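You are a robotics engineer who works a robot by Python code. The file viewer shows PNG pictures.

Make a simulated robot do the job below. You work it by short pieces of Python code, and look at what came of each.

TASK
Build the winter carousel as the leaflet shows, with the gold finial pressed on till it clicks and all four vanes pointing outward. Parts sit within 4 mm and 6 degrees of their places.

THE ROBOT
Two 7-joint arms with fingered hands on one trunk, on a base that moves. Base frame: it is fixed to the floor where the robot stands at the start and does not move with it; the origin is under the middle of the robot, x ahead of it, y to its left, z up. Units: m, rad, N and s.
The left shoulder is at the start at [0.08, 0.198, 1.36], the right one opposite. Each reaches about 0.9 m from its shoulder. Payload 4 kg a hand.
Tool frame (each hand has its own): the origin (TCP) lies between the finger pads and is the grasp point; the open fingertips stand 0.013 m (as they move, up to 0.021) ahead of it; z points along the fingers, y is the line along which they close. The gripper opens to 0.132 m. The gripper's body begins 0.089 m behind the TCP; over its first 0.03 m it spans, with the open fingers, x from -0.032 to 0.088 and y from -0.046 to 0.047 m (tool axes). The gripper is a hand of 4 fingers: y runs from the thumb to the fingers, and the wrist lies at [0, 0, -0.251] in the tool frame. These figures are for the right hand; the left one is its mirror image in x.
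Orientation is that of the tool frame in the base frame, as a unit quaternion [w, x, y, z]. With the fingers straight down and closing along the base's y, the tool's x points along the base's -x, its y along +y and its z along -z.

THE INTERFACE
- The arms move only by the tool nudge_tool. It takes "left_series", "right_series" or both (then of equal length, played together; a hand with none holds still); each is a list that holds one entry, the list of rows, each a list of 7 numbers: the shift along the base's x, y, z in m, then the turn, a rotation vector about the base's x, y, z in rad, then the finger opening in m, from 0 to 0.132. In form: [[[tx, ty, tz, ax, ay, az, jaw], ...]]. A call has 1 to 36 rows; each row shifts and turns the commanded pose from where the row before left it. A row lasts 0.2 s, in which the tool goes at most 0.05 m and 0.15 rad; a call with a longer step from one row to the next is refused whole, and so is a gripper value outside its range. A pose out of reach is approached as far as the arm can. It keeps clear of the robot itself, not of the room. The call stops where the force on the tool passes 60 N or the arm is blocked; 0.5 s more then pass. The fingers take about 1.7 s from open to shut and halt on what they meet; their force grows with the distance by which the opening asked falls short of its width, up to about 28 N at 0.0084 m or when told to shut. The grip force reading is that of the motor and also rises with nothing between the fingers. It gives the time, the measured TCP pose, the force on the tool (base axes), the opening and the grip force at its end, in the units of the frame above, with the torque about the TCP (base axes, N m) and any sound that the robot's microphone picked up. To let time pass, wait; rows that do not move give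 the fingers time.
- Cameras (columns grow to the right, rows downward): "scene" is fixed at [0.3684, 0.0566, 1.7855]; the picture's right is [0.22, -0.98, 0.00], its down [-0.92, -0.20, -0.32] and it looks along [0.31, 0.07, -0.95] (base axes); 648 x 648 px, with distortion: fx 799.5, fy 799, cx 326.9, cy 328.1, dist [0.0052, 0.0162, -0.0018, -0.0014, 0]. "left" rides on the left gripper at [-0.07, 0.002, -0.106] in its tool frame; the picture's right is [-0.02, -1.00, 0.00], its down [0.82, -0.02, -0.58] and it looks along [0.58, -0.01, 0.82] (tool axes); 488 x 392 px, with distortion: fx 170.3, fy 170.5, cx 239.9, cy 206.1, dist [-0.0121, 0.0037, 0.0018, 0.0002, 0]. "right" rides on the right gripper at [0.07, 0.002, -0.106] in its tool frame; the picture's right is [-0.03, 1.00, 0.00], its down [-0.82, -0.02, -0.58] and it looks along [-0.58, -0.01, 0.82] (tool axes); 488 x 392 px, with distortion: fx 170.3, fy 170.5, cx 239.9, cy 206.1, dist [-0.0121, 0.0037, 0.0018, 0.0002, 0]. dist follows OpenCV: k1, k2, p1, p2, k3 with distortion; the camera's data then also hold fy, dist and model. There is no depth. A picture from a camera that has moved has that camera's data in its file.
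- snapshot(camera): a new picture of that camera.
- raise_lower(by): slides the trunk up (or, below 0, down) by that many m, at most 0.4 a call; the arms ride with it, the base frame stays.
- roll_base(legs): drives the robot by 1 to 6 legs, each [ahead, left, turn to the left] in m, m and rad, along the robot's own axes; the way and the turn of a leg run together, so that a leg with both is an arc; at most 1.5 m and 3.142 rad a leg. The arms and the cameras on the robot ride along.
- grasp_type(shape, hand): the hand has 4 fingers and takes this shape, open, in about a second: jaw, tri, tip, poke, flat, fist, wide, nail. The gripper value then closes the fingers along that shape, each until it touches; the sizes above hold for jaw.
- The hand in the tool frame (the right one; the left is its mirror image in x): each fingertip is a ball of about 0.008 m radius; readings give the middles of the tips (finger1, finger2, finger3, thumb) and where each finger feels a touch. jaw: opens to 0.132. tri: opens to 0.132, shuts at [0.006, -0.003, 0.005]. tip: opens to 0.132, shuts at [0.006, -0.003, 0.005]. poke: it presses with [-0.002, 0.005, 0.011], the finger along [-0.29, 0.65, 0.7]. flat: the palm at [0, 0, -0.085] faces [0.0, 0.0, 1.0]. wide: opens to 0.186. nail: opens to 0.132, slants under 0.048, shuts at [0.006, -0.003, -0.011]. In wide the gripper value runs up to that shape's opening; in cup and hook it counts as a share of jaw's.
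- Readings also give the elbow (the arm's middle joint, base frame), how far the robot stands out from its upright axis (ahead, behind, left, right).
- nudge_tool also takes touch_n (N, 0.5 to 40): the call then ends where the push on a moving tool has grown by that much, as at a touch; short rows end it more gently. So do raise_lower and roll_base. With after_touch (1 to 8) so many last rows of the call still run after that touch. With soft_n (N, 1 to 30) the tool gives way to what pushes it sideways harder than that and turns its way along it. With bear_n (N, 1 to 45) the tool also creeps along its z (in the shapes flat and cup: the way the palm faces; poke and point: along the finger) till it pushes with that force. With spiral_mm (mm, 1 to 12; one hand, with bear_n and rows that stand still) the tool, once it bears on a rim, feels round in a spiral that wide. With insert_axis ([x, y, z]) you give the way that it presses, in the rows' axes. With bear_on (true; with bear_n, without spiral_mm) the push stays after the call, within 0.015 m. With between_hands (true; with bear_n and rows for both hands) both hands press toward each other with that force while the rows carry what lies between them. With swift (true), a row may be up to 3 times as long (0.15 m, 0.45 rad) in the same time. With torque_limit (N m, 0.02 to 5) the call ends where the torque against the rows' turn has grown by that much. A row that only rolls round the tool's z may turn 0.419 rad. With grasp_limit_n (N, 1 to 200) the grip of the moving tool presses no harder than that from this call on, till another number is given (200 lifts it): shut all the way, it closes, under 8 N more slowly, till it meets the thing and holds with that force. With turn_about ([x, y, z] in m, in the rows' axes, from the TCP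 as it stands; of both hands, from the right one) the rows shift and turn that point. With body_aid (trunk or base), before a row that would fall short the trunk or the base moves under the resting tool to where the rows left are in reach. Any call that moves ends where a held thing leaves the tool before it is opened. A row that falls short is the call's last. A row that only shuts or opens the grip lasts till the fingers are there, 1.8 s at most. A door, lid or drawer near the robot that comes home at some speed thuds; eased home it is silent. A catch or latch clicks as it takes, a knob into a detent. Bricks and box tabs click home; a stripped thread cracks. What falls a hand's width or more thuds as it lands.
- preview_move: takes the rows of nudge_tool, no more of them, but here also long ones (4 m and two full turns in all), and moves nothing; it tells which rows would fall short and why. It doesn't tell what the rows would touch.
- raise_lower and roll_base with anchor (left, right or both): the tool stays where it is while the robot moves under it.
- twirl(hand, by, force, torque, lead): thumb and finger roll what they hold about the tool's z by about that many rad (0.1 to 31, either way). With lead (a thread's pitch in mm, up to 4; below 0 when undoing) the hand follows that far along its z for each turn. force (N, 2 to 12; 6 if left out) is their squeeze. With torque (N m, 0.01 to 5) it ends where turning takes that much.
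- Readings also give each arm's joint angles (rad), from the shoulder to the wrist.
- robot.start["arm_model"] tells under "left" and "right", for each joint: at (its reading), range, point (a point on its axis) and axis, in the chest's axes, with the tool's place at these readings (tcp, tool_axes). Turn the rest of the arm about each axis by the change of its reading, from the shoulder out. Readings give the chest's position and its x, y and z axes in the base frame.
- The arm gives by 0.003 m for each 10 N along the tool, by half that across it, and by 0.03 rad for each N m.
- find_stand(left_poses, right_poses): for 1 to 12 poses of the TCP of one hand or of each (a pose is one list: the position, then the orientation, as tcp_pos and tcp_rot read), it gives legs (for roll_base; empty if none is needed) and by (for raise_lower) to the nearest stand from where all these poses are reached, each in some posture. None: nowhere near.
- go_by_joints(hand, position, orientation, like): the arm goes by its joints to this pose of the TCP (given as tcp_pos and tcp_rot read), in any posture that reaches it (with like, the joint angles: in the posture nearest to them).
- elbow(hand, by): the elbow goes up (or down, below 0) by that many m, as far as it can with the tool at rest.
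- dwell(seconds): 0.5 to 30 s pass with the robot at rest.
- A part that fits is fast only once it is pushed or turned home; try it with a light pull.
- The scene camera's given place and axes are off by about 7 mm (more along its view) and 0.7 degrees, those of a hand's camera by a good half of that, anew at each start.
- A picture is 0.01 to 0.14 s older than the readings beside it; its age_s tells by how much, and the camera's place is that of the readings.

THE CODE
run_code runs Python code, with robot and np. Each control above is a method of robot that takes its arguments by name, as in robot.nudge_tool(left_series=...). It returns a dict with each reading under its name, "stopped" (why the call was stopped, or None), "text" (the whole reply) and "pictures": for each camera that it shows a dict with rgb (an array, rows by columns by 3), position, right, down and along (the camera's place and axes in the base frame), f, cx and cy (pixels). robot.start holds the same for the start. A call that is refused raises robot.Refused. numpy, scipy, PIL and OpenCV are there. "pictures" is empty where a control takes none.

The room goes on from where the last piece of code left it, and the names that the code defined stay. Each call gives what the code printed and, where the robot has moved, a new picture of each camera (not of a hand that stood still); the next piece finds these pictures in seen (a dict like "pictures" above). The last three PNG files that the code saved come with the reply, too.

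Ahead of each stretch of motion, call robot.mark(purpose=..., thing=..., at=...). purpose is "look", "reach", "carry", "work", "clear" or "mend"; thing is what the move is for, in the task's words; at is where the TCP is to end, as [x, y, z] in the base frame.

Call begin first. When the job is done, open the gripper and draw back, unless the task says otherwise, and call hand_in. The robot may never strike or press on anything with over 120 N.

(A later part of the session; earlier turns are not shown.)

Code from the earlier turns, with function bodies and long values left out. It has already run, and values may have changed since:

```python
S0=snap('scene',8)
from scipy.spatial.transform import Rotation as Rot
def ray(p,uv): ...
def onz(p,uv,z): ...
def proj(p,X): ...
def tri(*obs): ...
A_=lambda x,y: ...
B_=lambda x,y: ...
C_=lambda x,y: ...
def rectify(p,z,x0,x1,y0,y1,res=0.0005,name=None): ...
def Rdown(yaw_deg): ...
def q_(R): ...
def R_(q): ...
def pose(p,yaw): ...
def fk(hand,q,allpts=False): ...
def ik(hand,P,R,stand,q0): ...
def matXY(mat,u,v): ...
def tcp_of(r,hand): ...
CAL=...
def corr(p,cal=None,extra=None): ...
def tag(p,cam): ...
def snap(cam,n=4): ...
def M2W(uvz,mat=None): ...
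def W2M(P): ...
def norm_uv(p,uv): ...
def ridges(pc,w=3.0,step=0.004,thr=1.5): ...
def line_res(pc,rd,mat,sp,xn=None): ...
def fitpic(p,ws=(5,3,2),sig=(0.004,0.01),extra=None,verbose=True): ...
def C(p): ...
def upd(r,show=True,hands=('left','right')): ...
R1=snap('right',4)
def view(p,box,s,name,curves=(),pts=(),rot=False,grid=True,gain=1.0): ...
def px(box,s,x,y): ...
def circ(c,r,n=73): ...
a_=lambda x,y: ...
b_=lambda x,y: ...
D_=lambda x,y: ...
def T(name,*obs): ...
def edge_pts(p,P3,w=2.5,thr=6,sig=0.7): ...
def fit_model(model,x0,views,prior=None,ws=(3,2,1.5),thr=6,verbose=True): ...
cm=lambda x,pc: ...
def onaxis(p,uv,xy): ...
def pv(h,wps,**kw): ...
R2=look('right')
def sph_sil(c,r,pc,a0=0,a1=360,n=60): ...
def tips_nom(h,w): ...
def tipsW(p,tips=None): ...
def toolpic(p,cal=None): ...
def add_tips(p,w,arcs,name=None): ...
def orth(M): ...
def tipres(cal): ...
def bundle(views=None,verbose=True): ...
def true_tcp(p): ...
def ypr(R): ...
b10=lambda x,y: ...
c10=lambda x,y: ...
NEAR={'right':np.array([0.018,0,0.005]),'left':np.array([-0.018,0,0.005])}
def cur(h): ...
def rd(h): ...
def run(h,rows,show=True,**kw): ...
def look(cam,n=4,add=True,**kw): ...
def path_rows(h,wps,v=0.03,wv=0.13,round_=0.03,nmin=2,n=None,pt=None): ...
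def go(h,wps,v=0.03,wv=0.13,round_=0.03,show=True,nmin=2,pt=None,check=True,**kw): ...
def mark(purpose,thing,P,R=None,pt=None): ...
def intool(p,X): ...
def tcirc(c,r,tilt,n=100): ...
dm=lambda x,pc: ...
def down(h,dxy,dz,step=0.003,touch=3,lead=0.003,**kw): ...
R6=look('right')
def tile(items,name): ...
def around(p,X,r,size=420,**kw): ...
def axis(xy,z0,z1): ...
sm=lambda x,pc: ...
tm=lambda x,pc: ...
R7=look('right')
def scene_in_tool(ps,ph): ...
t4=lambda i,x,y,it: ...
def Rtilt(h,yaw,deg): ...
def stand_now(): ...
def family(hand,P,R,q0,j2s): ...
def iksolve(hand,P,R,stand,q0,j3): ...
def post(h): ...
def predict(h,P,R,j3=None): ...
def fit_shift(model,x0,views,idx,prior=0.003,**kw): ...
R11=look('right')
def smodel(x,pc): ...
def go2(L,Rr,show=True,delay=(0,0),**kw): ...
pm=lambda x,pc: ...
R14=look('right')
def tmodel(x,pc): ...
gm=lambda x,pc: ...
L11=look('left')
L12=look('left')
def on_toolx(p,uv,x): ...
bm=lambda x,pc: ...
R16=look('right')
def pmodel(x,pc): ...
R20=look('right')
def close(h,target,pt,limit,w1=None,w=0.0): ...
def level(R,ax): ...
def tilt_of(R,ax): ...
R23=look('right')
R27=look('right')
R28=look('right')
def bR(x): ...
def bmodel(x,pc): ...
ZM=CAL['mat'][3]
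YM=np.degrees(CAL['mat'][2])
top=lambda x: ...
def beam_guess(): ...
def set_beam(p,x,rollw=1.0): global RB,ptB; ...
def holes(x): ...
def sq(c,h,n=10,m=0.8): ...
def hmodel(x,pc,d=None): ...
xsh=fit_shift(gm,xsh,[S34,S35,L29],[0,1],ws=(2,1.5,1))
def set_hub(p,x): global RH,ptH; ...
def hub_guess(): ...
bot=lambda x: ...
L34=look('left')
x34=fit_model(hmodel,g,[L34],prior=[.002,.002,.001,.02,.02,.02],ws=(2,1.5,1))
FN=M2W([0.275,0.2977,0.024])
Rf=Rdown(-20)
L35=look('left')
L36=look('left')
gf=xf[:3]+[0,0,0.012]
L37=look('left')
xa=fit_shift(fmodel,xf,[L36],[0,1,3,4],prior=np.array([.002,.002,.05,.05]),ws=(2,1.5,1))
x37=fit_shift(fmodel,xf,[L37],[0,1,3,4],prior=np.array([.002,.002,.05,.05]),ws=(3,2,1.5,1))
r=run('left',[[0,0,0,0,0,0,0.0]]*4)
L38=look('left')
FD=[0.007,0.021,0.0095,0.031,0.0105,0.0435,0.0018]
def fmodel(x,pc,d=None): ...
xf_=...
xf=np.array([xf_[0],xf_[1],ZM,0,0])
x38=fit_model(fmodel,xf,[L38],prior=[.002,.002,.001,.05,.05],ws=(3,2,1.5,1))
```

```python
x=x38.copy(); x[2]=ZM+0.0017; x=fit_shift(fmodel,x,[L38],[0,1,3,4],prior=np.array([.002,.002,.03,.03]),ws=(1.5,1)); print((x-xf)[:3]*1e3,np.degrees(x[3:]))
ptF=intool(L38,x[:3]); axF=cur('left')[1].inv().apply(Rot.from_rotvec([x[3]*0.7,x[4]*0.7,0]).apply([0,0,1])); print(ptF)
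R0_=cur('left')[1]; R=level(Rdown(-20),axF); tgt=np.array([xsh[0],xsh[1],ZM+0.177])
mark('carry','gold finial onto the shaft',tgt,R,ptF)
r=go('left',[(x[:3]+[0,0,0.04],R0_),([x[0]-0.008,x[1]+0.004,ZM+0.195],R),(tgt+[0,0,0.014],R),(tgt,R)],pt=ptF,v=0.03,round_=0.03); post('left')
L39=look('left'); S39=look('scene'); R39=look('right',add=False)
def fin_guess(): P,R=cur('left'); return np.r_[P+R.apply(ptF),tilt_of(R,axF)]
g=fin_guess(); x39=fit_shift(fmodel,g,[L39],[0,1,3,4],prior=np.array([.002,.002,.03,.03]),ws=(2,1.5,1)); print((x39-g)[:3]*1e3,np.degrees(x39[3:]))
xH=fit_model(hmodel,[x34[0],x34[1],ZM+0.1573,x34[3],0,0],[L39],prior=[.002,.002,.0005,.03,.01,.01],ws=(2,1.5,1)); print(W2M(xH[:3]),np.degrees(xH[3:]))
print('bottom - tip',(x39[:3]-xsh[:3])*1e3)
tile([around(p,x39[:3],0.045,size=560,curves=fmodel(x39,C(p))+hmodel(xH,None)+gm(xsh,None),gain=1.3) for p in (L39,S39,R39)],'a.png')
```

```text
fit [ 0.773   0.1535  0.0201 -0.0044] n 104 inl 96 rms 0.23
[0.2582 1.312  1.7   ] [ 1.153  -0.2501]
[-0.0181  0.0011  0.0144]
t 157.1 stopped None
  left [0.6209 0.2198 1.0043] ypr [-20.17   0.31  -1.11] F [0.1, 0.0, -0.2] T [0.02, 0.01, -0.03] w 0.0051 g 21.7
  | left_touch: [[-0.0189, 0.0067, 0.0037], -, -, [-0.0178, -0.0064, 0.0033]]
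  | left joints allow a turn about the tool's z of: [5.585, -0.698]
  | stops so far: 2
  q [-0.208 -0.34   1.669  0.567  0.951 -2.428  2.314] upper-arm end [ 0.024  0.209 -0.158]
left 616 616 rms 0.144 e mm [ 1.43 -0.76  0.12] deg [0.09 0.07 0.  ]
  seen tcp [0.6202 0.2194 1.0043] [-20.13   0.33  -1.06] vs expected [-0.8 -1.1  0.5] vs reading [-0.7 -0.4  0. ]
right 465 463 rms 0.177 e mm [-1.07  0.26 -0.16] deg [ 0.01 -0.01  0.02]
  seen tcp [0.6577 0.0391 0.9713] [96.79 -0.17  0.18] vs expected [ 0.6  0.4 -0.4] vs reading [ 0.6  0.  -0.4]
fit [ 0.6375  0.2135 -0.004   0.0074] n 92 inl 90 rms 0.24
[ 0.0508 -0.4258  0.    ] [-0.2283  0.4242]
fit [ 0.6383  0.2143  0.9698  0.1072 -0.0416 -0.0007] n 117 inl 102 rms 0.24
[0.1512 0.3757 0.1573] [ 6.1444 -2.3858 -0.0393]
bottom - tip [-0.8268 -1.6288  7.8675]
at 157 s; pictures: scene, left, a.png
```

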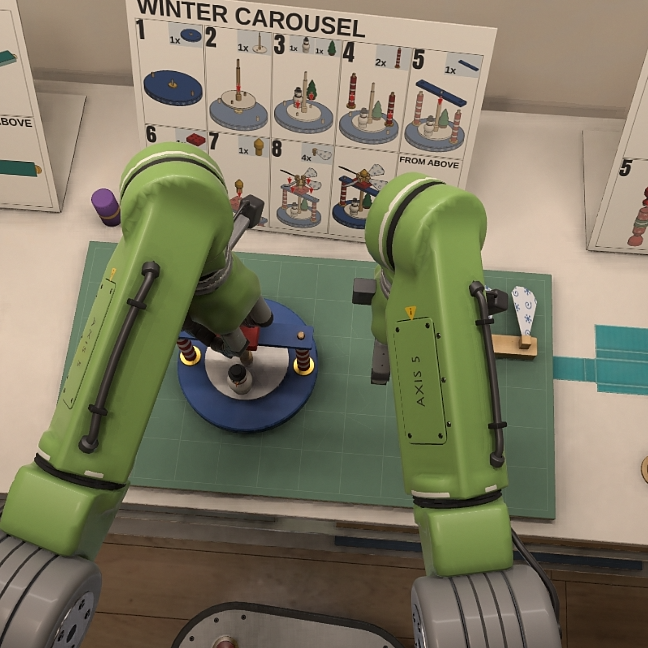

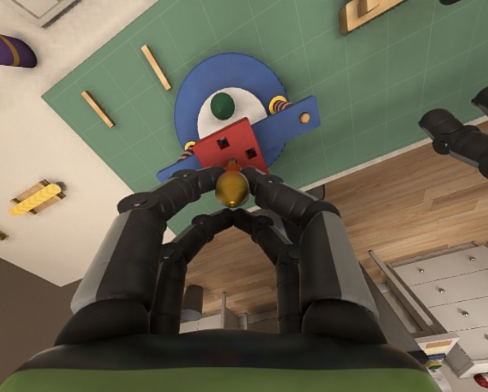

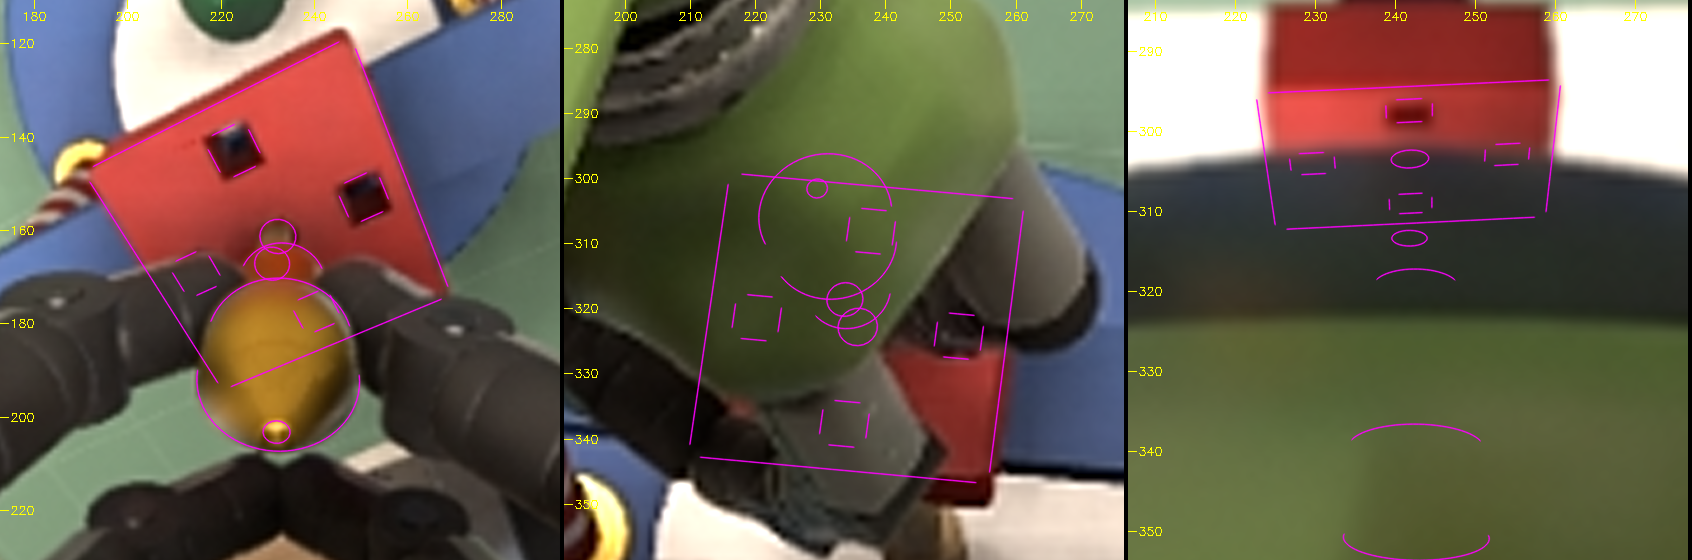

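```python
xH=fit_shift(hmodel,[x34[0],x34[1],ZM+0.1573,x34[3],0,0],[L39,R39],[0,1,2,3],prior=np.array([.002,.002,.0005,.03]),ws=(2,1.5,1)); print(W2M(xH[:3]),np.degrees(xH[3]))
st=[circ([xH[0],xH[1],xH[2]],0.003),circ([xH[0],xH[1],ZM+0.1696],0.003)]
tile([(L39,(212,145,252,185),18,dict(gain=1.6)),(L39,(212,145,252,185),18,dict(gain=1.6,curves=st+fmodel(x39,C(L39))[:1]))],'a.png')
```

```text
fit [0.6382 0.2143 0.9701 0.1097] n 194 inl 178 rms 0.26
[0.1511 0.3756 0.1576] 6.283924568667203
at 157 s; pictures: a.png
```

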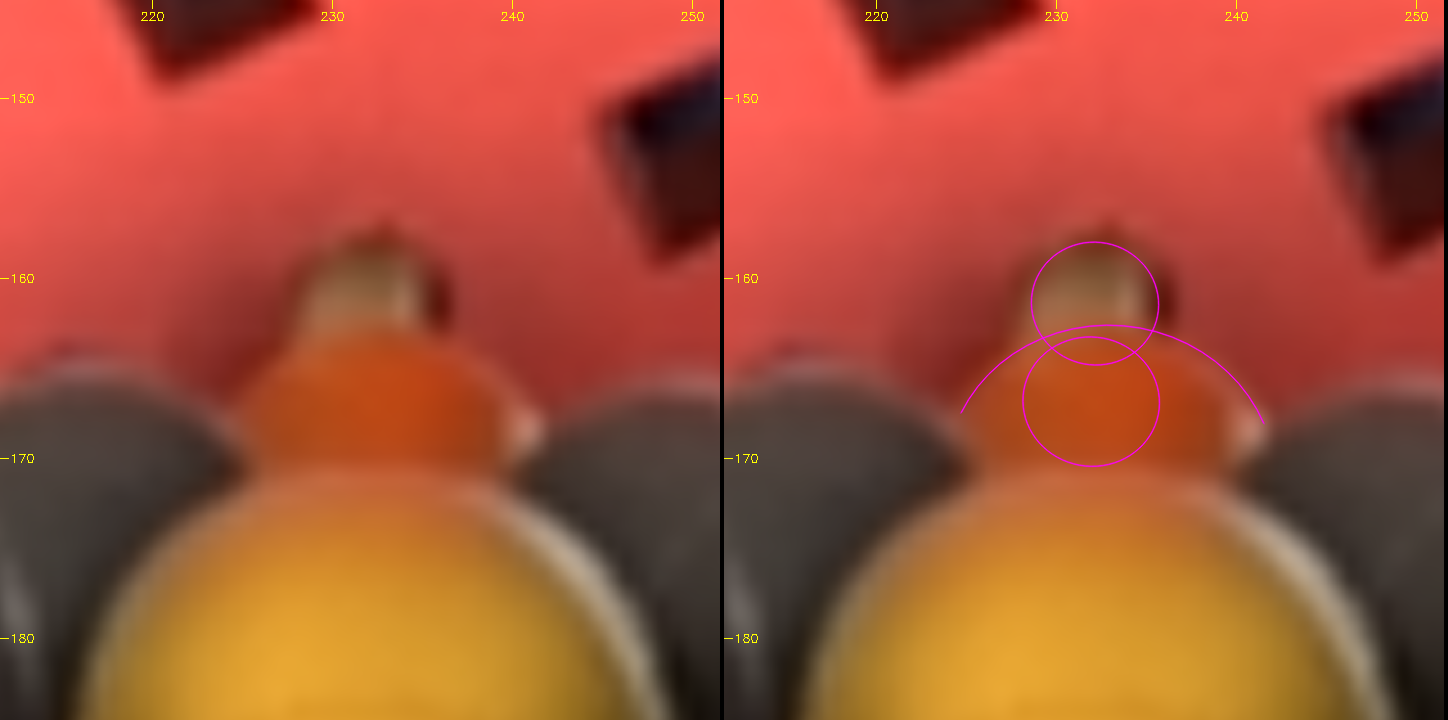

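```python
ptF=intool(L39,[0.63755,0.2137,x39[2]]); STUB=np.array([0.6383,0.2147,ZM+0.1696]); e=(STUB-fin_guess()[:3])[:2]; print(e)
mark('carry','gold finial onto the shaft',cur('left')[0]+[e[0],e[1],-0.02])
rows=[[e[0]*.7,e[1]*.7,-0.0015,0,0,0,0],[e[0]*.3,e[1]*.3,-0.002,0,0,0,0]]+[[0,0,-0.0015,0,0,0,0]]*12
r=run('left',[[float(a) for a in w] for w in rows],touch_n=3)
L40=look('left'); R40=look('right',add=False)
g=fin_guess(); x40=fit_shift(fmodel,g,[L40],[0,1,3,4],prior=np.array([.002,.002,.03,.03]),ws=(2,1.5,1)); print((x40-g)[:3]*1e3,np.degrees(x40[3:]))
print('bottom - tip',(x40[:3]-STUB)*1e3,'bottom height',(g[2]-ZM)*1e3)
tile([around(p,x40[:3],0.045,size=700,curves=fmodel(x40,C(p)),gain=1.3) for p in (L40,R40)],'a.png')
```

```text
[0.0008 0.001 ]
t 160.5 stopped stopped in row 14 (left hand): the force on the tool changed by as much as was asked; the commanded pose now lies on the row's line, as far along as the tool got
  left [0.6209 0.2211 0.9858] ypr [-20.17   0.31  -1.11] F [-0.2, -0.4, -1.3] T [-0.01, 0.03, 0.0] w 0.0055 g 21.6
  | left_touch: [[-0.0195, 0.0068, 0.0044], -, -, [-0.0181, -0.0058, 0.0042]]
  | left joints allow a turn about the tool's z of: [5.585, -0.698]
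  | heard: snap
  | stops so far: 2
  | stopped in row 14 (left hand): the force on the tool changed by as much as was asked; the commanded pose now lies on the row's line, as far along as the tool got
left 609 609 rms 0.146 e mm [0.4  1.15 0.81] deg [ 0.03 -0.01  0.04]
  seen tcp [0.6218 0.2209 0.9856] [-20.13   0.41  -1.08] vs expected [ 0.9 -0.2 -0.2] vs reading [ 0.9 -0.2 -0.2]
right 468 466 rms 0.19 e mm [-1.2   0.26 -0.19] deg [ 0.02 -0.02  0.01]
  seen tcp [0.6573 0.0393 0.9715] [96.78 -0.19  0.19] vs expected [-0.4  0.1  0.2] vs reading [ 0.6  0.1 -0.4]
fit [0.6392 0.2155 0.0097 0.0073] n 95 inl 90 rms 0.23
[0.0141 0.2951 0.    ] [0.5571 0.4178]
bottom - tip [  0.8628   0.7694 -10.8648] bottom height 158.73521175539616
at 161 s; pictures: scene, left, a.png
```

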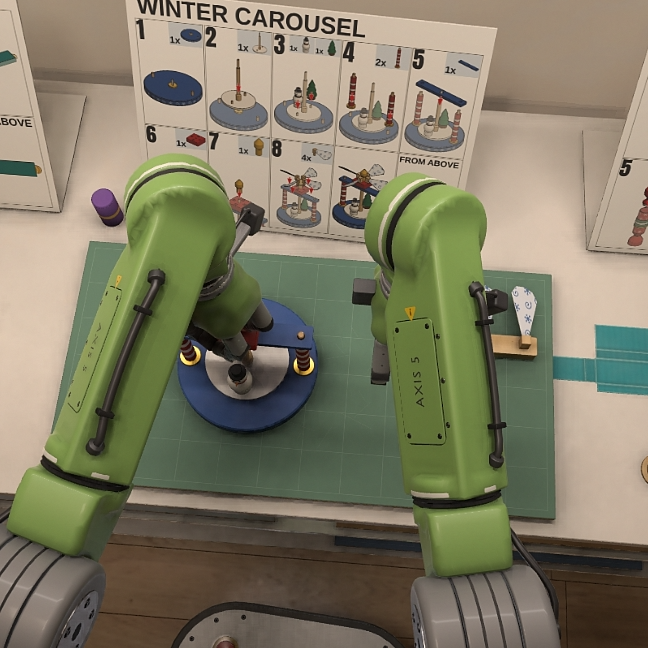

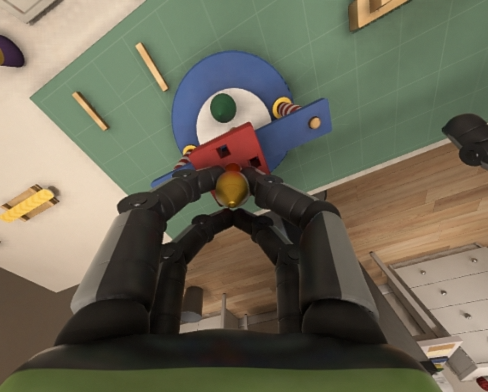

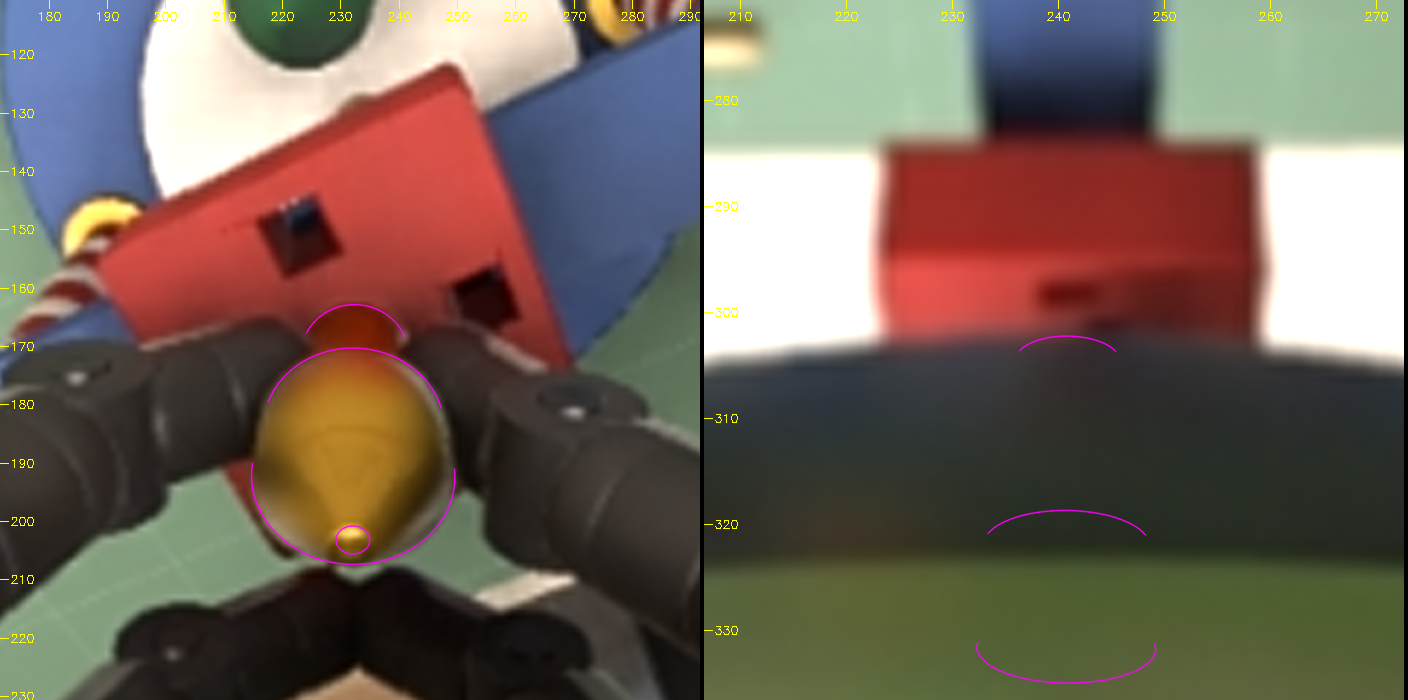

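```python
def hubfit(views,x0,idx=[0,1,2,3]):
    return fit_shift(hmodel,x0,views,idx,prior=np.array([.002,.002,.002,.03,.02,.02])[idx],ws=(2,1.5,1),verbose=False)
mark('work','gold finial',cur('left')[0]+[0,0,-0.002])
r=run('left',[[0,0,-0.001,0,0,0,0]]*6,touch_n=8)
L41=look('left',add=False); R41=look('right',add=False)
h0=hubfit([L41,R41],xH); print('pressed: finial bottom',(fin_guess()[2]-ZM)*1e3,'hub',W2M(h0[:3])*1e3,np.degrees(h0[3]))
mark('work','gold finial',cur('left')[0]+[0,0,0.003])
r=run('left',[[0,0,0.0012,0,0,0,0]]*3+[[0,0,0,0,0,0,0]]*3,touch_n=6)
L42=look('left',add=False); R42=look('right',add=False)
h1=hubfit([L42,R42],h0+[0,0,fin_guess()[2]-ZM-0.158,0,0,0]); print('pulled: finial bottom',(fin_guess()[2]-ZM)*1e3,'hub',W2M(h1[:3])*1e3,np.degrees(h1[3]))
tile([(R41,(215,225,275,305),9,{}),(R42,(215,225,275,305),9,{})],'a.png')
```

```text
t 162.4 stopped stopped in row 6 (left hand): the force on the tool changed by as much as was asked; the commanded pose now lies on the row's line, as far along as the tool got
  left [0.6233 0.2218 0.9842] ypr [-20.17  -0.21  -1.43] F [-0.5, 0.0, 2.6] T [0.0, -0.04, 0.01] w 0.0057 g 22.4
  | left_touch: [[-0.019, 0.0063, 0.0045], -, -, [-0.018, -0.0066, 0.0045]]
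  | left joints allow a turn about the tool's z of: [5.585, -0.698]
  | stops so far: 2
  | stopped in row 6 (left hand): the force on the tool changed by as much as was asked; the commanded pose now lies on the row's line, as far along as the tool got
left 608 608 rms 0.148 e mm [-0.1  -1.12  0.33] deg [0.09 0.07 0.12]
  seen tcp [0.6228 0.2218 0.9849] [-20.19  -0.23  -1.29] vs expected [-0.5 -0.   0.7] vs reading [-0.5 -0.   0.7]
right 471 470 rms 0.198 e mm [-1.11  0.21 -0.2 ] deg [ 0.02 -0.02  0.02]
  seen tcp [0.6572 0.0392 0.9716] [96.8 -0.2  0.2] vs expected [-0.1 -0.   0.1] vs reading [ 0.6  0.  -0.4]
pressed: finial bottom 158.26045885904338 hub [152.7144 377.0829 157.6747] 5.596238019524209
t 163.8 stopped None
  left [0.6212 0.222  0.987 ] ypr [-20.28   0.5   -0.84] F [0.5, 0.1, -0.7] T [-0.05, 0.02, -0.05] w 0.0056 g 21.7
  | left_mean force: [-0.25, -0.1, -0.88]
  | left_touch: [[-0.0188, 0.0073, 0.0042], -, -, [-0.0174, -0.0061, 0.0039]]
  | right_mean force: [0.04, 0.05, 0.18]
  | left joints allow a turn about the tool's z of: [5.585, -0.698]
  | stops so far: 2
left 610 610 rms 0.147 e mm [-0.57 -0.87 -1.02] deg [ 0.04  0.1  -0.09]
  seen tcp [0.6213 0.2215 0.9876] [-20.17   0.51  -0.89] vs expected [-1.5 -0.2 -0.9] vs reading [ 0.1 -0.5  0.6]
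right 463 462 rms 0.195 e mm [-1.18  0.51 -0.22] deg [-0.04 -0.02  0.01]
  seen tcp [0.6571 0.0394 0.9716] [96.79 -0.21  0.13] vs expected [-0.   0.2 -0. ] vs reading [-1.2  0.8 -0.5]
pulled: finial bottom 160.73989012292455 hub [151.2806 377.0402 160.2026] 5.5798828303049595
at 164 s; pictures: scene, a.png
```

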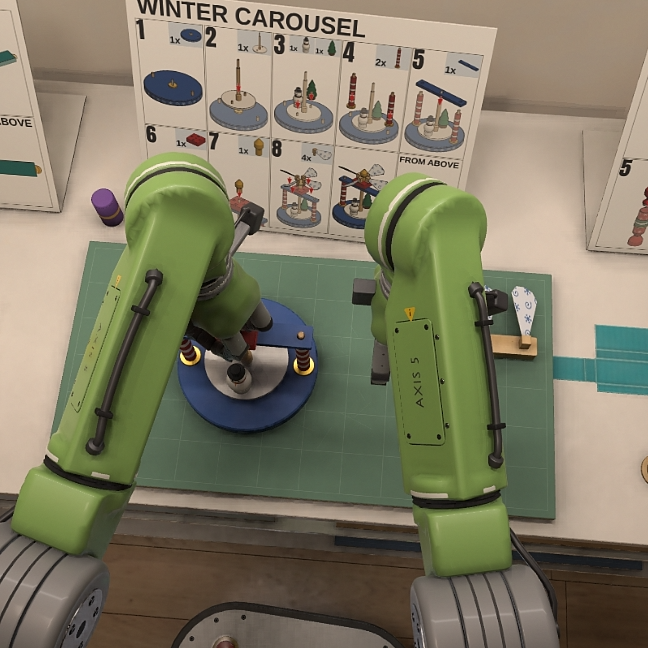

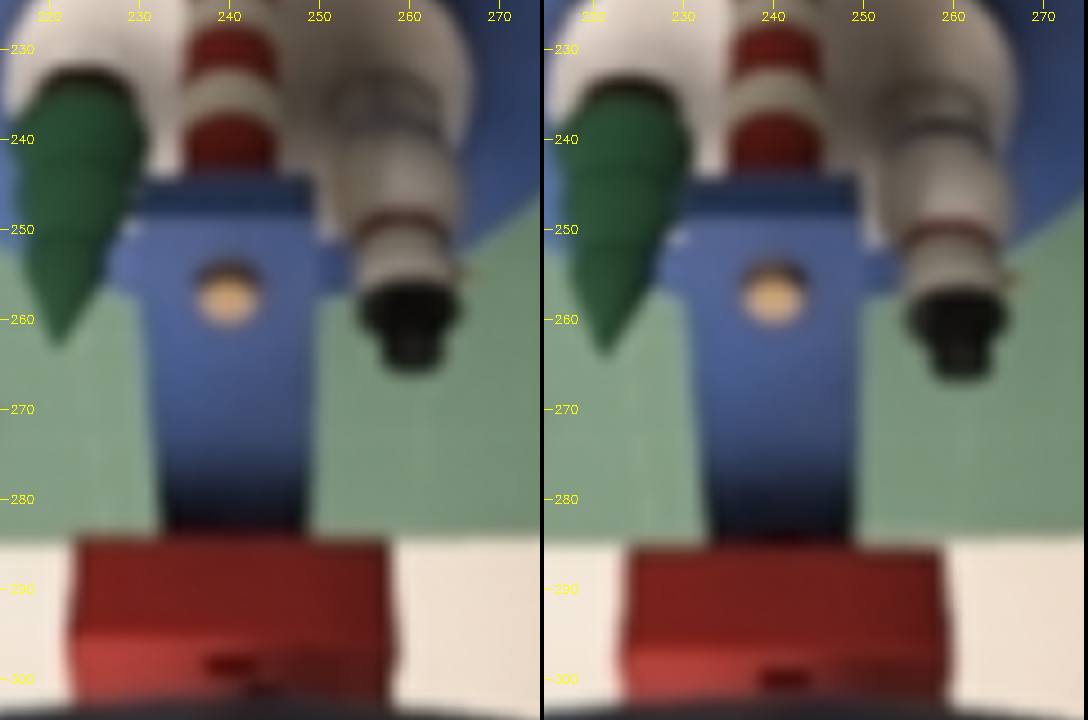

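```python
mark('work','gold finial',cur('left')[0]+[0,0,-0.003])
r=run('left',[[0.0002,-0.0002,-0.0014,0,0,0,0]]*2)
VN=[M2W([0.202,0.1888-0.0518*i,0.03]) for i in range(4)]
tile([around(p,VN[0]+[0.025,0,0],0.055,size=560,gain=1.2) for p in (L35,L36,L11)],'a.png')
tile([around(p,X+[0.025,0,0],0.055,size=560,gain=1.0) for p,X in ((R28,VN[1]),(R7,VN[3]),(R11,VN[0]))],'b.png')
tile([(S0,(262,135,338,232),8,{}),(L35,(0,0,150,110),7,{})],'c.png')
```

```text
t 164.7 stopped None
  left [0.6224 0.2201 0.9854] ypr [-20.28   0.5   -0.84] F [-0.2, -0.4, -0.5] T [0.0, -0.01, 0.01] w 0.0056 g 22.3
  | left_touch: [[-0.0189, 0.008, 0.0045], -, -, [-0.018, -0.0054, 0.0043]]
  | left joints allow a turn about the tool's z of: [5.585, -0.698]
  | stops so far: 2
at 165 s; pictures: scene, a.png, b.png, c.png
```

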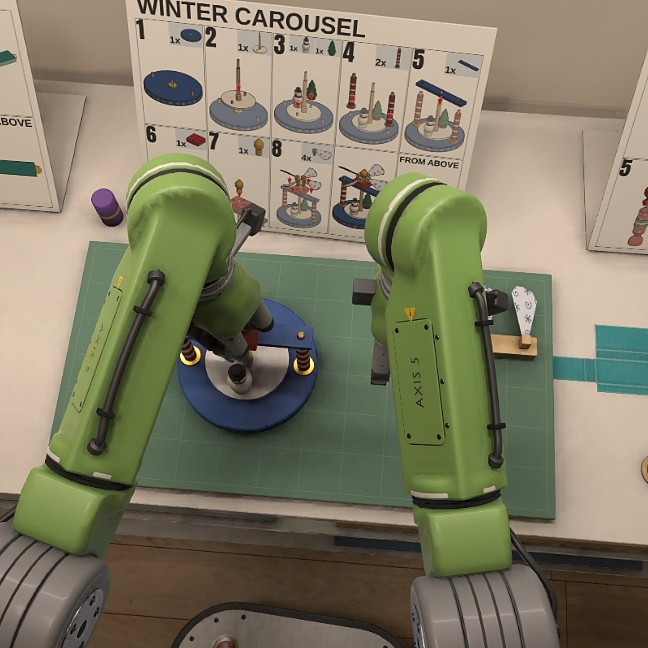

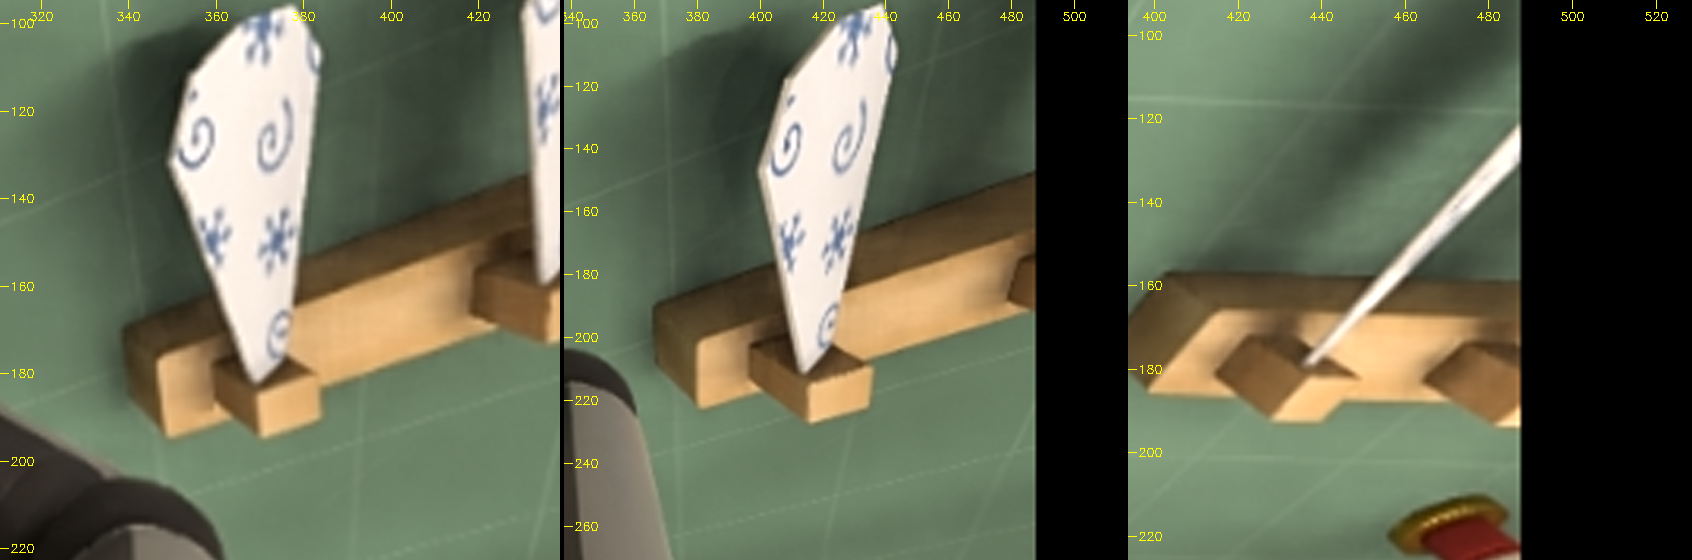

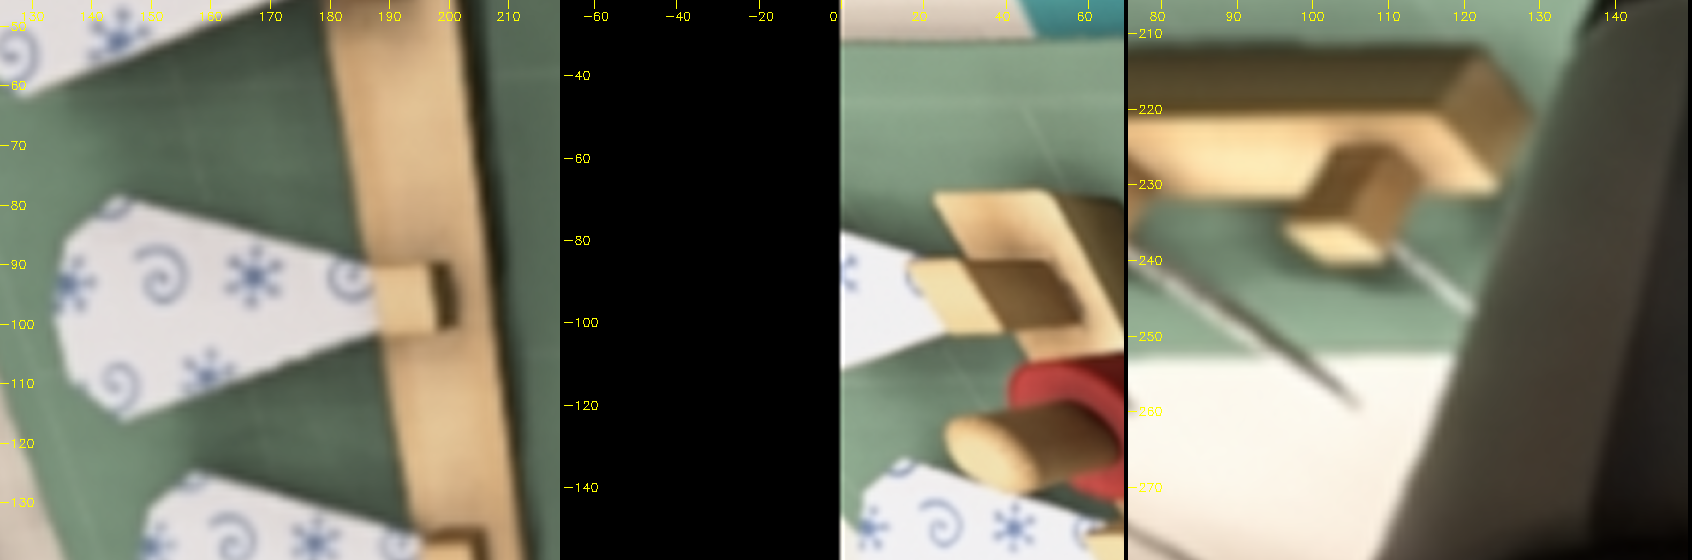

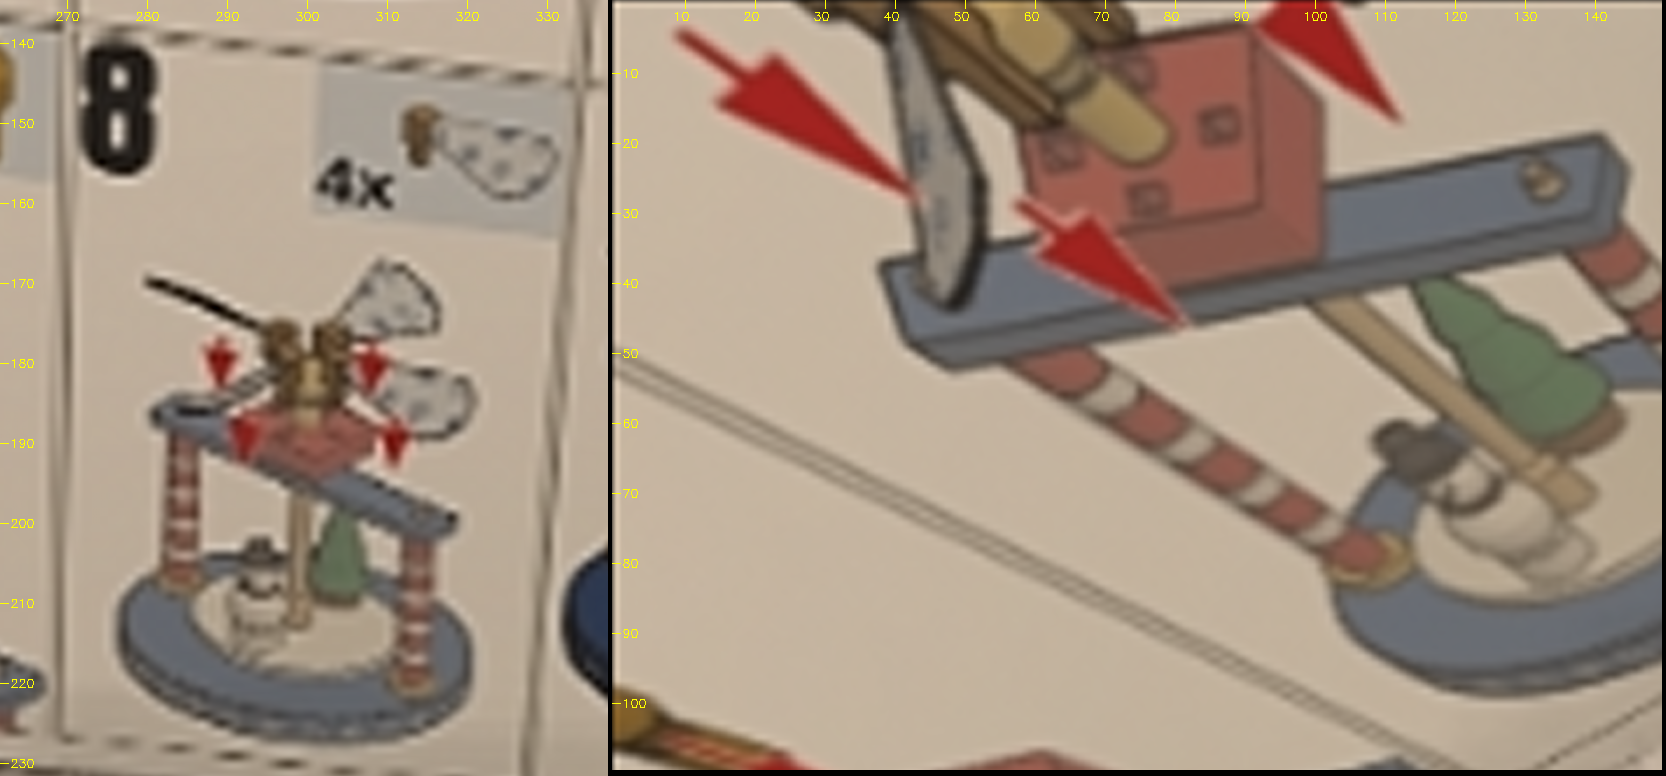

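```python
i35=around(L35,VN[0]+[0.025,0,0],0.055,size=560); i36=around(L36,VN[0]+[0.025,0,0],0.055,size=560)
f35=lambda x,y:px(i35[1],i35[2],x,y); f36=lambda x,y:px(i36[1],i36[2],x-564,y)
T('blade left',(S0,B_(94,123)),(L35,f35(169,162)),(L36,f36(760,172)))
T('blade left2',(S0,B_(123,87)),(L35,f35(189,72)),(L36,f36(786,80)))
T('blade right',(S0,B_(234,170)),(L35,f35(321,55)),(L36,f36(897,50)))
T('root left',(L35,f35(256,383)),(L36,f36(804,373)),(L11,px(around(L11,VN[0]+[0.025,0,0],0.055,size=560)[1],around(L11,VN[0]+[0.025,0,0],0.055,size=560)[2],1308-1128,364)))
T('block top far left',(L35,f35(259,395)),(L36,f36(809,384)),(S0,B_(132,332)))
T('block bottom far left',(L35,f35(213,361)),(L36,f36(748,345)))
T('rack top far left',(L35,f35(157,358)),(L36,f36(696,344)),(S0,B_(86,333)))
VD=[0.0058,0.0058]
def vtop(x,pc,d=None):
    d=VD if d is None else d; R=bR(x); o=np.array(x[:3]); t=np.linspace(-0.75,0.75,10)
    loc=[np.stack([t*d[0],0*t+s*d[1],0*t],1) for s in(-1,1)]+[np.stack([0*t+s*d[0],t*d[1],0*t],1) for s in(-1,1)]
    return [o+R.apply(c) for c in loc]
XV=[]
for i,vs in enumerate([(S0,L35,L36,R28,R11),(S0,R28,R7,R16,R2),(S0,R28,R7,R16,R2),(S0,R7,R28,R23)]):
    g=M2W([0.202,0.1888-0.0518*i,0.036])
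    x=fit_model(lambda x,pc:vtop([*x[:4],0,0],pc,x[4:]),[*g,CAL['mat'][2],*VD],vs,prior=[.002,.002,.002,.03,.001,.001],ws=(2,1.5,1)); print(W2M(x[:3])*1e3,np.degrees(x[3])-YM); XV.append(np.r_[x[:4],0,0])
tile([around(p,XV[i][:3],0.02,size=330,curves=vtop(XV[i],None)) for p,i in ((S0,0),(L36,0),(R28,1),(R16,2),(R7,3))],'a.png')
```

```text
blade left [0.7701 0.0606 0.8479] M [262.9 206.8  35.4] [0.2 0.3 0.3]
blade left2 [0.7827 0.0557 0.8437] M [274.8 200.4  31.3] [0.6 0.4 0.5]
blade right [0.7737 0.023  0.8258] M [261.9 169.1  13.4] [0.1 0.4 0.3]
root left [0.7179 0.0406 0.8455] M [208.7 193.5  33.1] [0.3 0.2 0.3]
block top far left [0.7162 0.0411 0.8477] M [207.1 194.2  35.3] [0.3 0.2 0.3]
block bottom far left [0.7155 0.041  0.8309] M [206.3 194.2  18.5] [0.3 0.3]
rack top far left [0.7198 0.0528 0.8306] M [212.1 205.3  18.2] [0.3 0.5 0.3]
fit [0.712  0.035  0.8485 0.1623 0.0063 0.0057] n 188 inl 171 rms 0.3
[202.1075 188.6262  36.0673] 2.1981785926983477
fit [ 0.7181 -0.0164  0.8483  0.1301  0.0057  0.0055] n 196 inl 181 rms 0.27
[201.784  136.8259  35.9079] 0.35266653191621256
fit [ 0.7247 -0.0679  0.8481  0.1446  0.0058  0.0057] n 181 inl 176 rms 0.26
[202.0319  84.9147  35.6546] 1.183493035833136
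fit [ 0.7315 -0.1197  0.8479  0.1601  0.0058  0.0058] n 74 inl 73 rms 0.22
[202.3342  32.6648  35.4378] 2.0711690140983734
at 165 s; pictures: a.png
```

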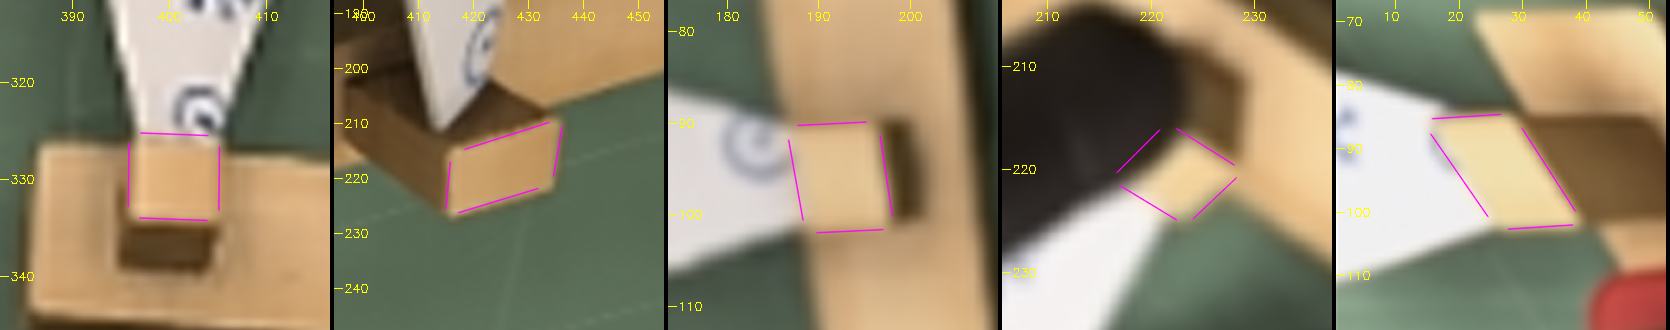

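```python
# vane frame: origin = middle of the block's top, x along the blade
VP=dict(h=0.0057,H=0.0177,zc=-0.0053,pitch=np.radians(30),s1=0.0605,t1=0.0217,s2=0.073,t2=0.014,s3=0.0775,t0=0.0055)
def seg(a,b,n,m=0.12): t=np.linspace(m,1-m,n)[:,None]; return np.array(a)*(1-t)+np.array(b)*t
def vmodel(x,pc,d=None,parts='tbs'):
    d=VP if d is None else d; R=bR(x); o=np.array(x[:3]); h=d['h']; loc=[]
    c=R.inv().apply(np.array(pc['position'])-o)
    cs=[(h,h),(-h,h),(-h,-h),(h,-h)]
    if 't' in parts: loc+=[seg([*cs[i],0],[*cs[(i+1)%4],0],8) for i in range(4)]
    if 's' in parts:
        vis=lambda i:((np.array(cs[i])+cs[(i+1)%4])/2)@(c[:2]-(np.array(cs[i])+cs[(i+1)%4])/2)
        front=pc.get('_front')
        if front is None: front=pc['_front']=[vis(i)>h*0.012 for i in range(4)]
        for i in range(4):
            if front[i] or front[i-1]: loc.append(seg([*cs[i],0],[*cs[i],-d['H']],10))
            if front[i]: loc.append(seg([*cs[i],-d['H']],[*cs[(i+1)%4],-d['H']],8))
    if 'b' in parts:
        B=lambda s,t:[s,t*np.cos(d['pitch']),d['zc']+t*np.sin(d['pitch'])]
        for g in(1,-1): loc+=[seg(B(h,g*d['t0']),B(d['s1'],g*d['t1']),24,0.06),seg(B(d['s1'],g*d['t1']),B(d['s2'],g*d['t2']),8),seg(B(d['s2'],g*d['t2']),B(d['s3'],0),8)]
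    return [o+R.apply(c_) for c_ in loc]
keys=['h','H','zc','pitch','s1','t1','s2','t2','s3','t0']
def joint(x,pc):
    d=dict(zip(keys,x[6:])); return vmodel(x[:6],pc,d)
x0=np.r_[XV[0][:3],CAL['mat'][2]+0.0,0.08,0,[VP[k] for k in keys]]
xj=fit_model(joint,x0,[S0,L35,L36,R28,R2,R1],prior=[.002]*3+[.03,.05,.03]+[.001,.001,.002,.05,.002,.002,.002,.002,.002,.001],ws=(3,2,1.5,1))
VP.update(dict(zip(keys,xj[6:]))); print(W2M(xj[:3]),np.degrees(xj[3:6]),{k:round(v,4) for k,v in VP.items()})
XV[0]=xj[:6].copy()
for i,vs in ((1,(S0,R28,R7,L35,R2)),(2,(S0,R28,R7,R14,R2)),(3,(S0,R7,R28,R23,R20))):
    XV[i]=fit_model(vmodel,np.r_[XV[i][:3],xj[3:6]],vs,prior=[.002]*3+[.03,.05,.03],ws=(3,2,1.5,1),verbose=False); print(W2M(XV[i][:3]),np.degrees(XV[i][3:]))
tile([around(p,XV[i][:3]+[0.03,0,-0.01],0.05,size=420,curves=vmodel(XV[i],C(p))) for p,i in ((S0,0),(L35,0),(L36,0),(R28,1))],'a.png')
RV=Rtilt('right',0,30); PV=np.array([0.002,0,-0.0045])
for nm,P,Rv in [('pick%d'%i,XV[i][:3],bR(XV[i])) for i in range(4)]+[('place%d+%d'%(a,dz*1000),np.array([0.639,0.2154,ZM+0.175+dz])+Rot.from_euler('z',6+a,degrees=True).apply([0.017,0,0]),Rot.from_euler('z',6+a,degrees=True)) for a in(0,90,180,-90) for dz in(0,0.06)]:
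    R=Rv*RV; Pt=P+Rv.apply(PV)-R.apply(NEAR['right']); a=np.degrees(Rv.as_euler('ZYX')[0]); a=a+360 if a<-100 else a
    q0=np.array([-0.2,0,1.2,0.7,2.3,2.2,0.9-np.radians(a)]); qq,e,p3=iksolve('right',Pt,R,stand_now(),q0,1.2); print(nm,qq.round(2),round(e,2),p3.round(3))
```

```text
fit [ 0.7117  0.0347  0.8482  0.1255  0.0682  0.0043  0.0058  0.0173 -0.0063  0.5257  0.0616  0.0219  0.073   0.0142  0.076   0.0058] n 843 inl 761 rms 0.28
[0.2018 0.1884 0.0357] [7.1916 3.9071 0.2454] {'h': np.float64(0.0058), 'H': np.float64(0.0173), 'zc': np.float64(-0.0063), 'pitch': np.float64(0.5257), 's1': np.float64(0.0616), 't1': np.float64(0.0219), 's2': np.float64(0.073), 't2': np.float64(0.0142), 's3': np.float64(0.076), 't0': np.float64(0.0058)}
[0.2019 0.1365 0.0358] [7.1095 3.8935 0.3641]
[0.202  0.0846 0.0355] [7.2061 3.4788 0.6419]
[0.2019 0.0325 0.0357] [7.2131 3.5011 0.3418]
pick0 [-0.26 -0.31  1.2   0.7   2.67  1.35  1.4 ] 0.0 [ 0.03  -0.211 -0.16 ]
pick1 [-0.14 -0.34  1.2   0.74  2.74  1.35  1.26] 0.0 [ 0.024 -0.205 -0.159]
pick2 [-0.   -0.34  1.2   0.74  2.81  1.34  1.11] 0.0 [ 0.023 -0.198 -0.158]
pick3 [ 0.12 -0.31  1.19  0.71  2.86  1.35  0.97] 0.0 [ 0.028 -0.192 -0.16 ]
place0+0 [-0.72 -0.11  1.2   0.86  2.24  1.85  1.6 ] 0.0 [ 0.064 -0.211 -0.167]
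place0+60 [-0.72 -0.03  1.2   0.94  2.12  2.07  1.43] 0.0 [ 0.075 -0.202 -0.168]
place90+0 [-0.45  0.14  0.85  1.    2.86  2.19 -0.23] 0.0 [ 0.1   -0.188 -0.166]
place90+60 [-0.45  0.1   1.2   0.73  2.83  2.24 -0.24] 0.0 [ 0.093 -0.191 -0.167]
place180+0 [-0.53  0.86  0.63  0.03  2.29  2.64 -2.15] 0.0 [ 0.189 -0.133 -0.109]
place180+60 [-0.53  0.92  0.67  0.03  2.12  2.86 -2.31] 1.56 [ 0.194 -0.13  -0.102]
place-90+0 [-0.75  0.64  0.9   0.03  1.77  2.46  2.81] 0.0 [ 0.152 -0.129 -0.134]
place-90+60 [-0.75  0.67  1.    0.03  1.54  2.72  2.54] 0.0 [ 0.155 -0.127 -0.132]
at 165 s; pictures: a.png
```

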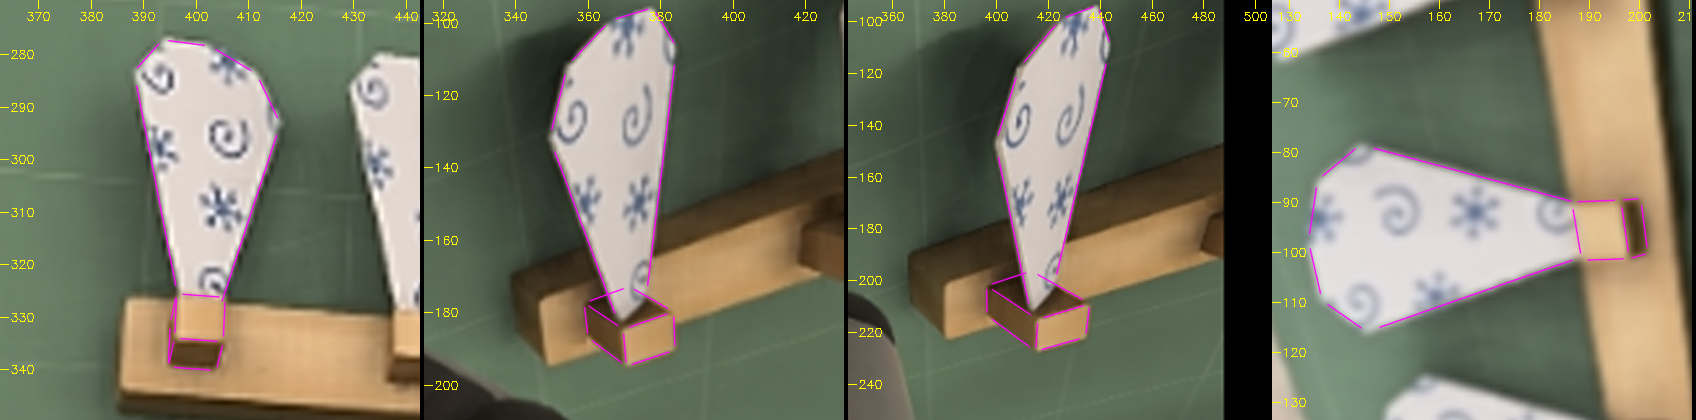

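```python
def campic(h,P,R):
    q=C(toolpic(L42 if h=='left' else R42)); q=dict(q); q['position']=np.array(P)+R.apply(q['position'])
    for k in('right','down','along'): q[k]=R.apply(q[k])
    return q
HUBC=np.array([0.639,0.2154,ZM+0.1575])
Pl=M2W([0.15,0.60,0.19]); Rl=Rot.from_euler('x',-22,degrees=True)*Rdown(22); print(Rl.apply([0,0,1]))
print(proj(campic('left',Pl,Rl),HUBC+np.array([[0,0,0],[0,0,0.05],[0.09,0,0.02],[-0.09,0,0.02],[0,-0.09,0.02]])))
qq,e,p3=predict('left',Pl,Rl,1.4)
def vane_grip(x): Rv=bR(x); return x[:3]+Rv.apply(PV),Rv*RV
gv,Rg=vane_grip(XV[3]); hov=gv+[0,0,0.035]
predict('right',hov-Rg.apply(NEAR['right']),Rg)
```

```text
[ 0.     -0.3746 -0.9272]
[[364.3445 187.6934]
 [396.9962 210.693 ]
 [442.1153 133.6475]
 [332.2011 238.1331]
 [398.9708 202.5427]]
  predicted [ 0.49 -0.04  1.4   0.51  1.61 -2.8   2.79] err 0.0 upper-arm end [ 0.072  0.194 -0.167]
  predicted [ 0.12 -0.36  1.35  0.66  2.84  1.41  0.96] err 0.0 upper-arm end [ 0.02  -0.191 -0.157]
at 165 s; pictures: none, as the robot has not moved
```

```python
Pl=M2W([0.075,0.585,0.19]); Rl=Rot.from_euler('x',-20,degrees=True)*Rdown(18)
print(proj(campic('left',Pl,Rl),HUBC+np.array([[0,0,0],[0,0,0.05],[0.09,0,0.02],[-0.09,0,0.02],[0,-0.09,0.02],[0,0.09,0.02]])))
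qq,e,p3=predict('left',Pl,Rl,1.5); assert e<0.1 and p3[0]>0.0
P,R=cur('left')
mark('clear','gold finial',Pl)
r=run('left',[[0,0,0,0,0,0,0.036]],show=False)
mark('reach','first vane',hov,Rg,NEAR['right'])
r=go2(dict(wps=[(P+[0,0,0.052],R,0.036),(P+[-0.03,0.08,0.055],Rdown(-5),0.036),(Pl,Rl,0.036)],round_=0.015),dict(wps=[(hov+[-0.02,0.02,0.04],Rg,0.03),(hov,Rg,0.024)],pt=NEAR['right']))
post('left');post('right')
L43=look('left'); R43=look('right'); S43=look('scene')
xH=fit_model(hmodel,[*HUBC,np.radians(5.6),0,0],[S43,L43],prior=[.002,.002,.001,.03,.02,.02],ws=(2,1.5,1)); print(W2M(xH[:3]),np.degrees(xH[3:]))
xF=fit_model(fmodel,[*xH[:3],0,0],[S43,L43],prior=[.002,.002,.002,.03,.03],ws=(2,1.5,1)); print(W2M(xF[:3]),np.degrees(xF[3:]))
x=fit_model(vmodel,XV[3],[R43],prior=[.002]*3+[.03,.05,.03],ws=(2,1.5,1)); print((x-XV[3])*1e3)
tile([around(p,xH[:3]+[0,0,0.01],0.05,size=560,curves=hmodel(xH,None)+fmodel(xF,C(p))) for p in (S43,L43)]+[around(R43,XV[3][:3]+[0.02,0,0],0.05,size=560,curves=vmodel(XV[3],C(R43)))],'a.png')
```

```text
[[414.456  124.5889]
 [473.151  141.2234]
 [564.902   -0.454 ]
 [369.5219 199.745 ]
 [459.4721 149.5943]
 [394.913   99.057 ]]
  predicted [ 0.52 -0.51  1.66  0.77  1.64 -2.86  2.76] err 0.67 upper-arm end [ 0.007  0.156 -0.146]
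Traceback (most recent call last):
  File "code90", line 4, in <module>
    qq,e,p3=predict('left',Pl,Rl,1.5); assert e<0.1 and p3[0]>0.0
                                              ^^^^^^^^^^^^^^^^^^^
AssertionError
at 165 s; pictures: none, as the robot has not moved
```

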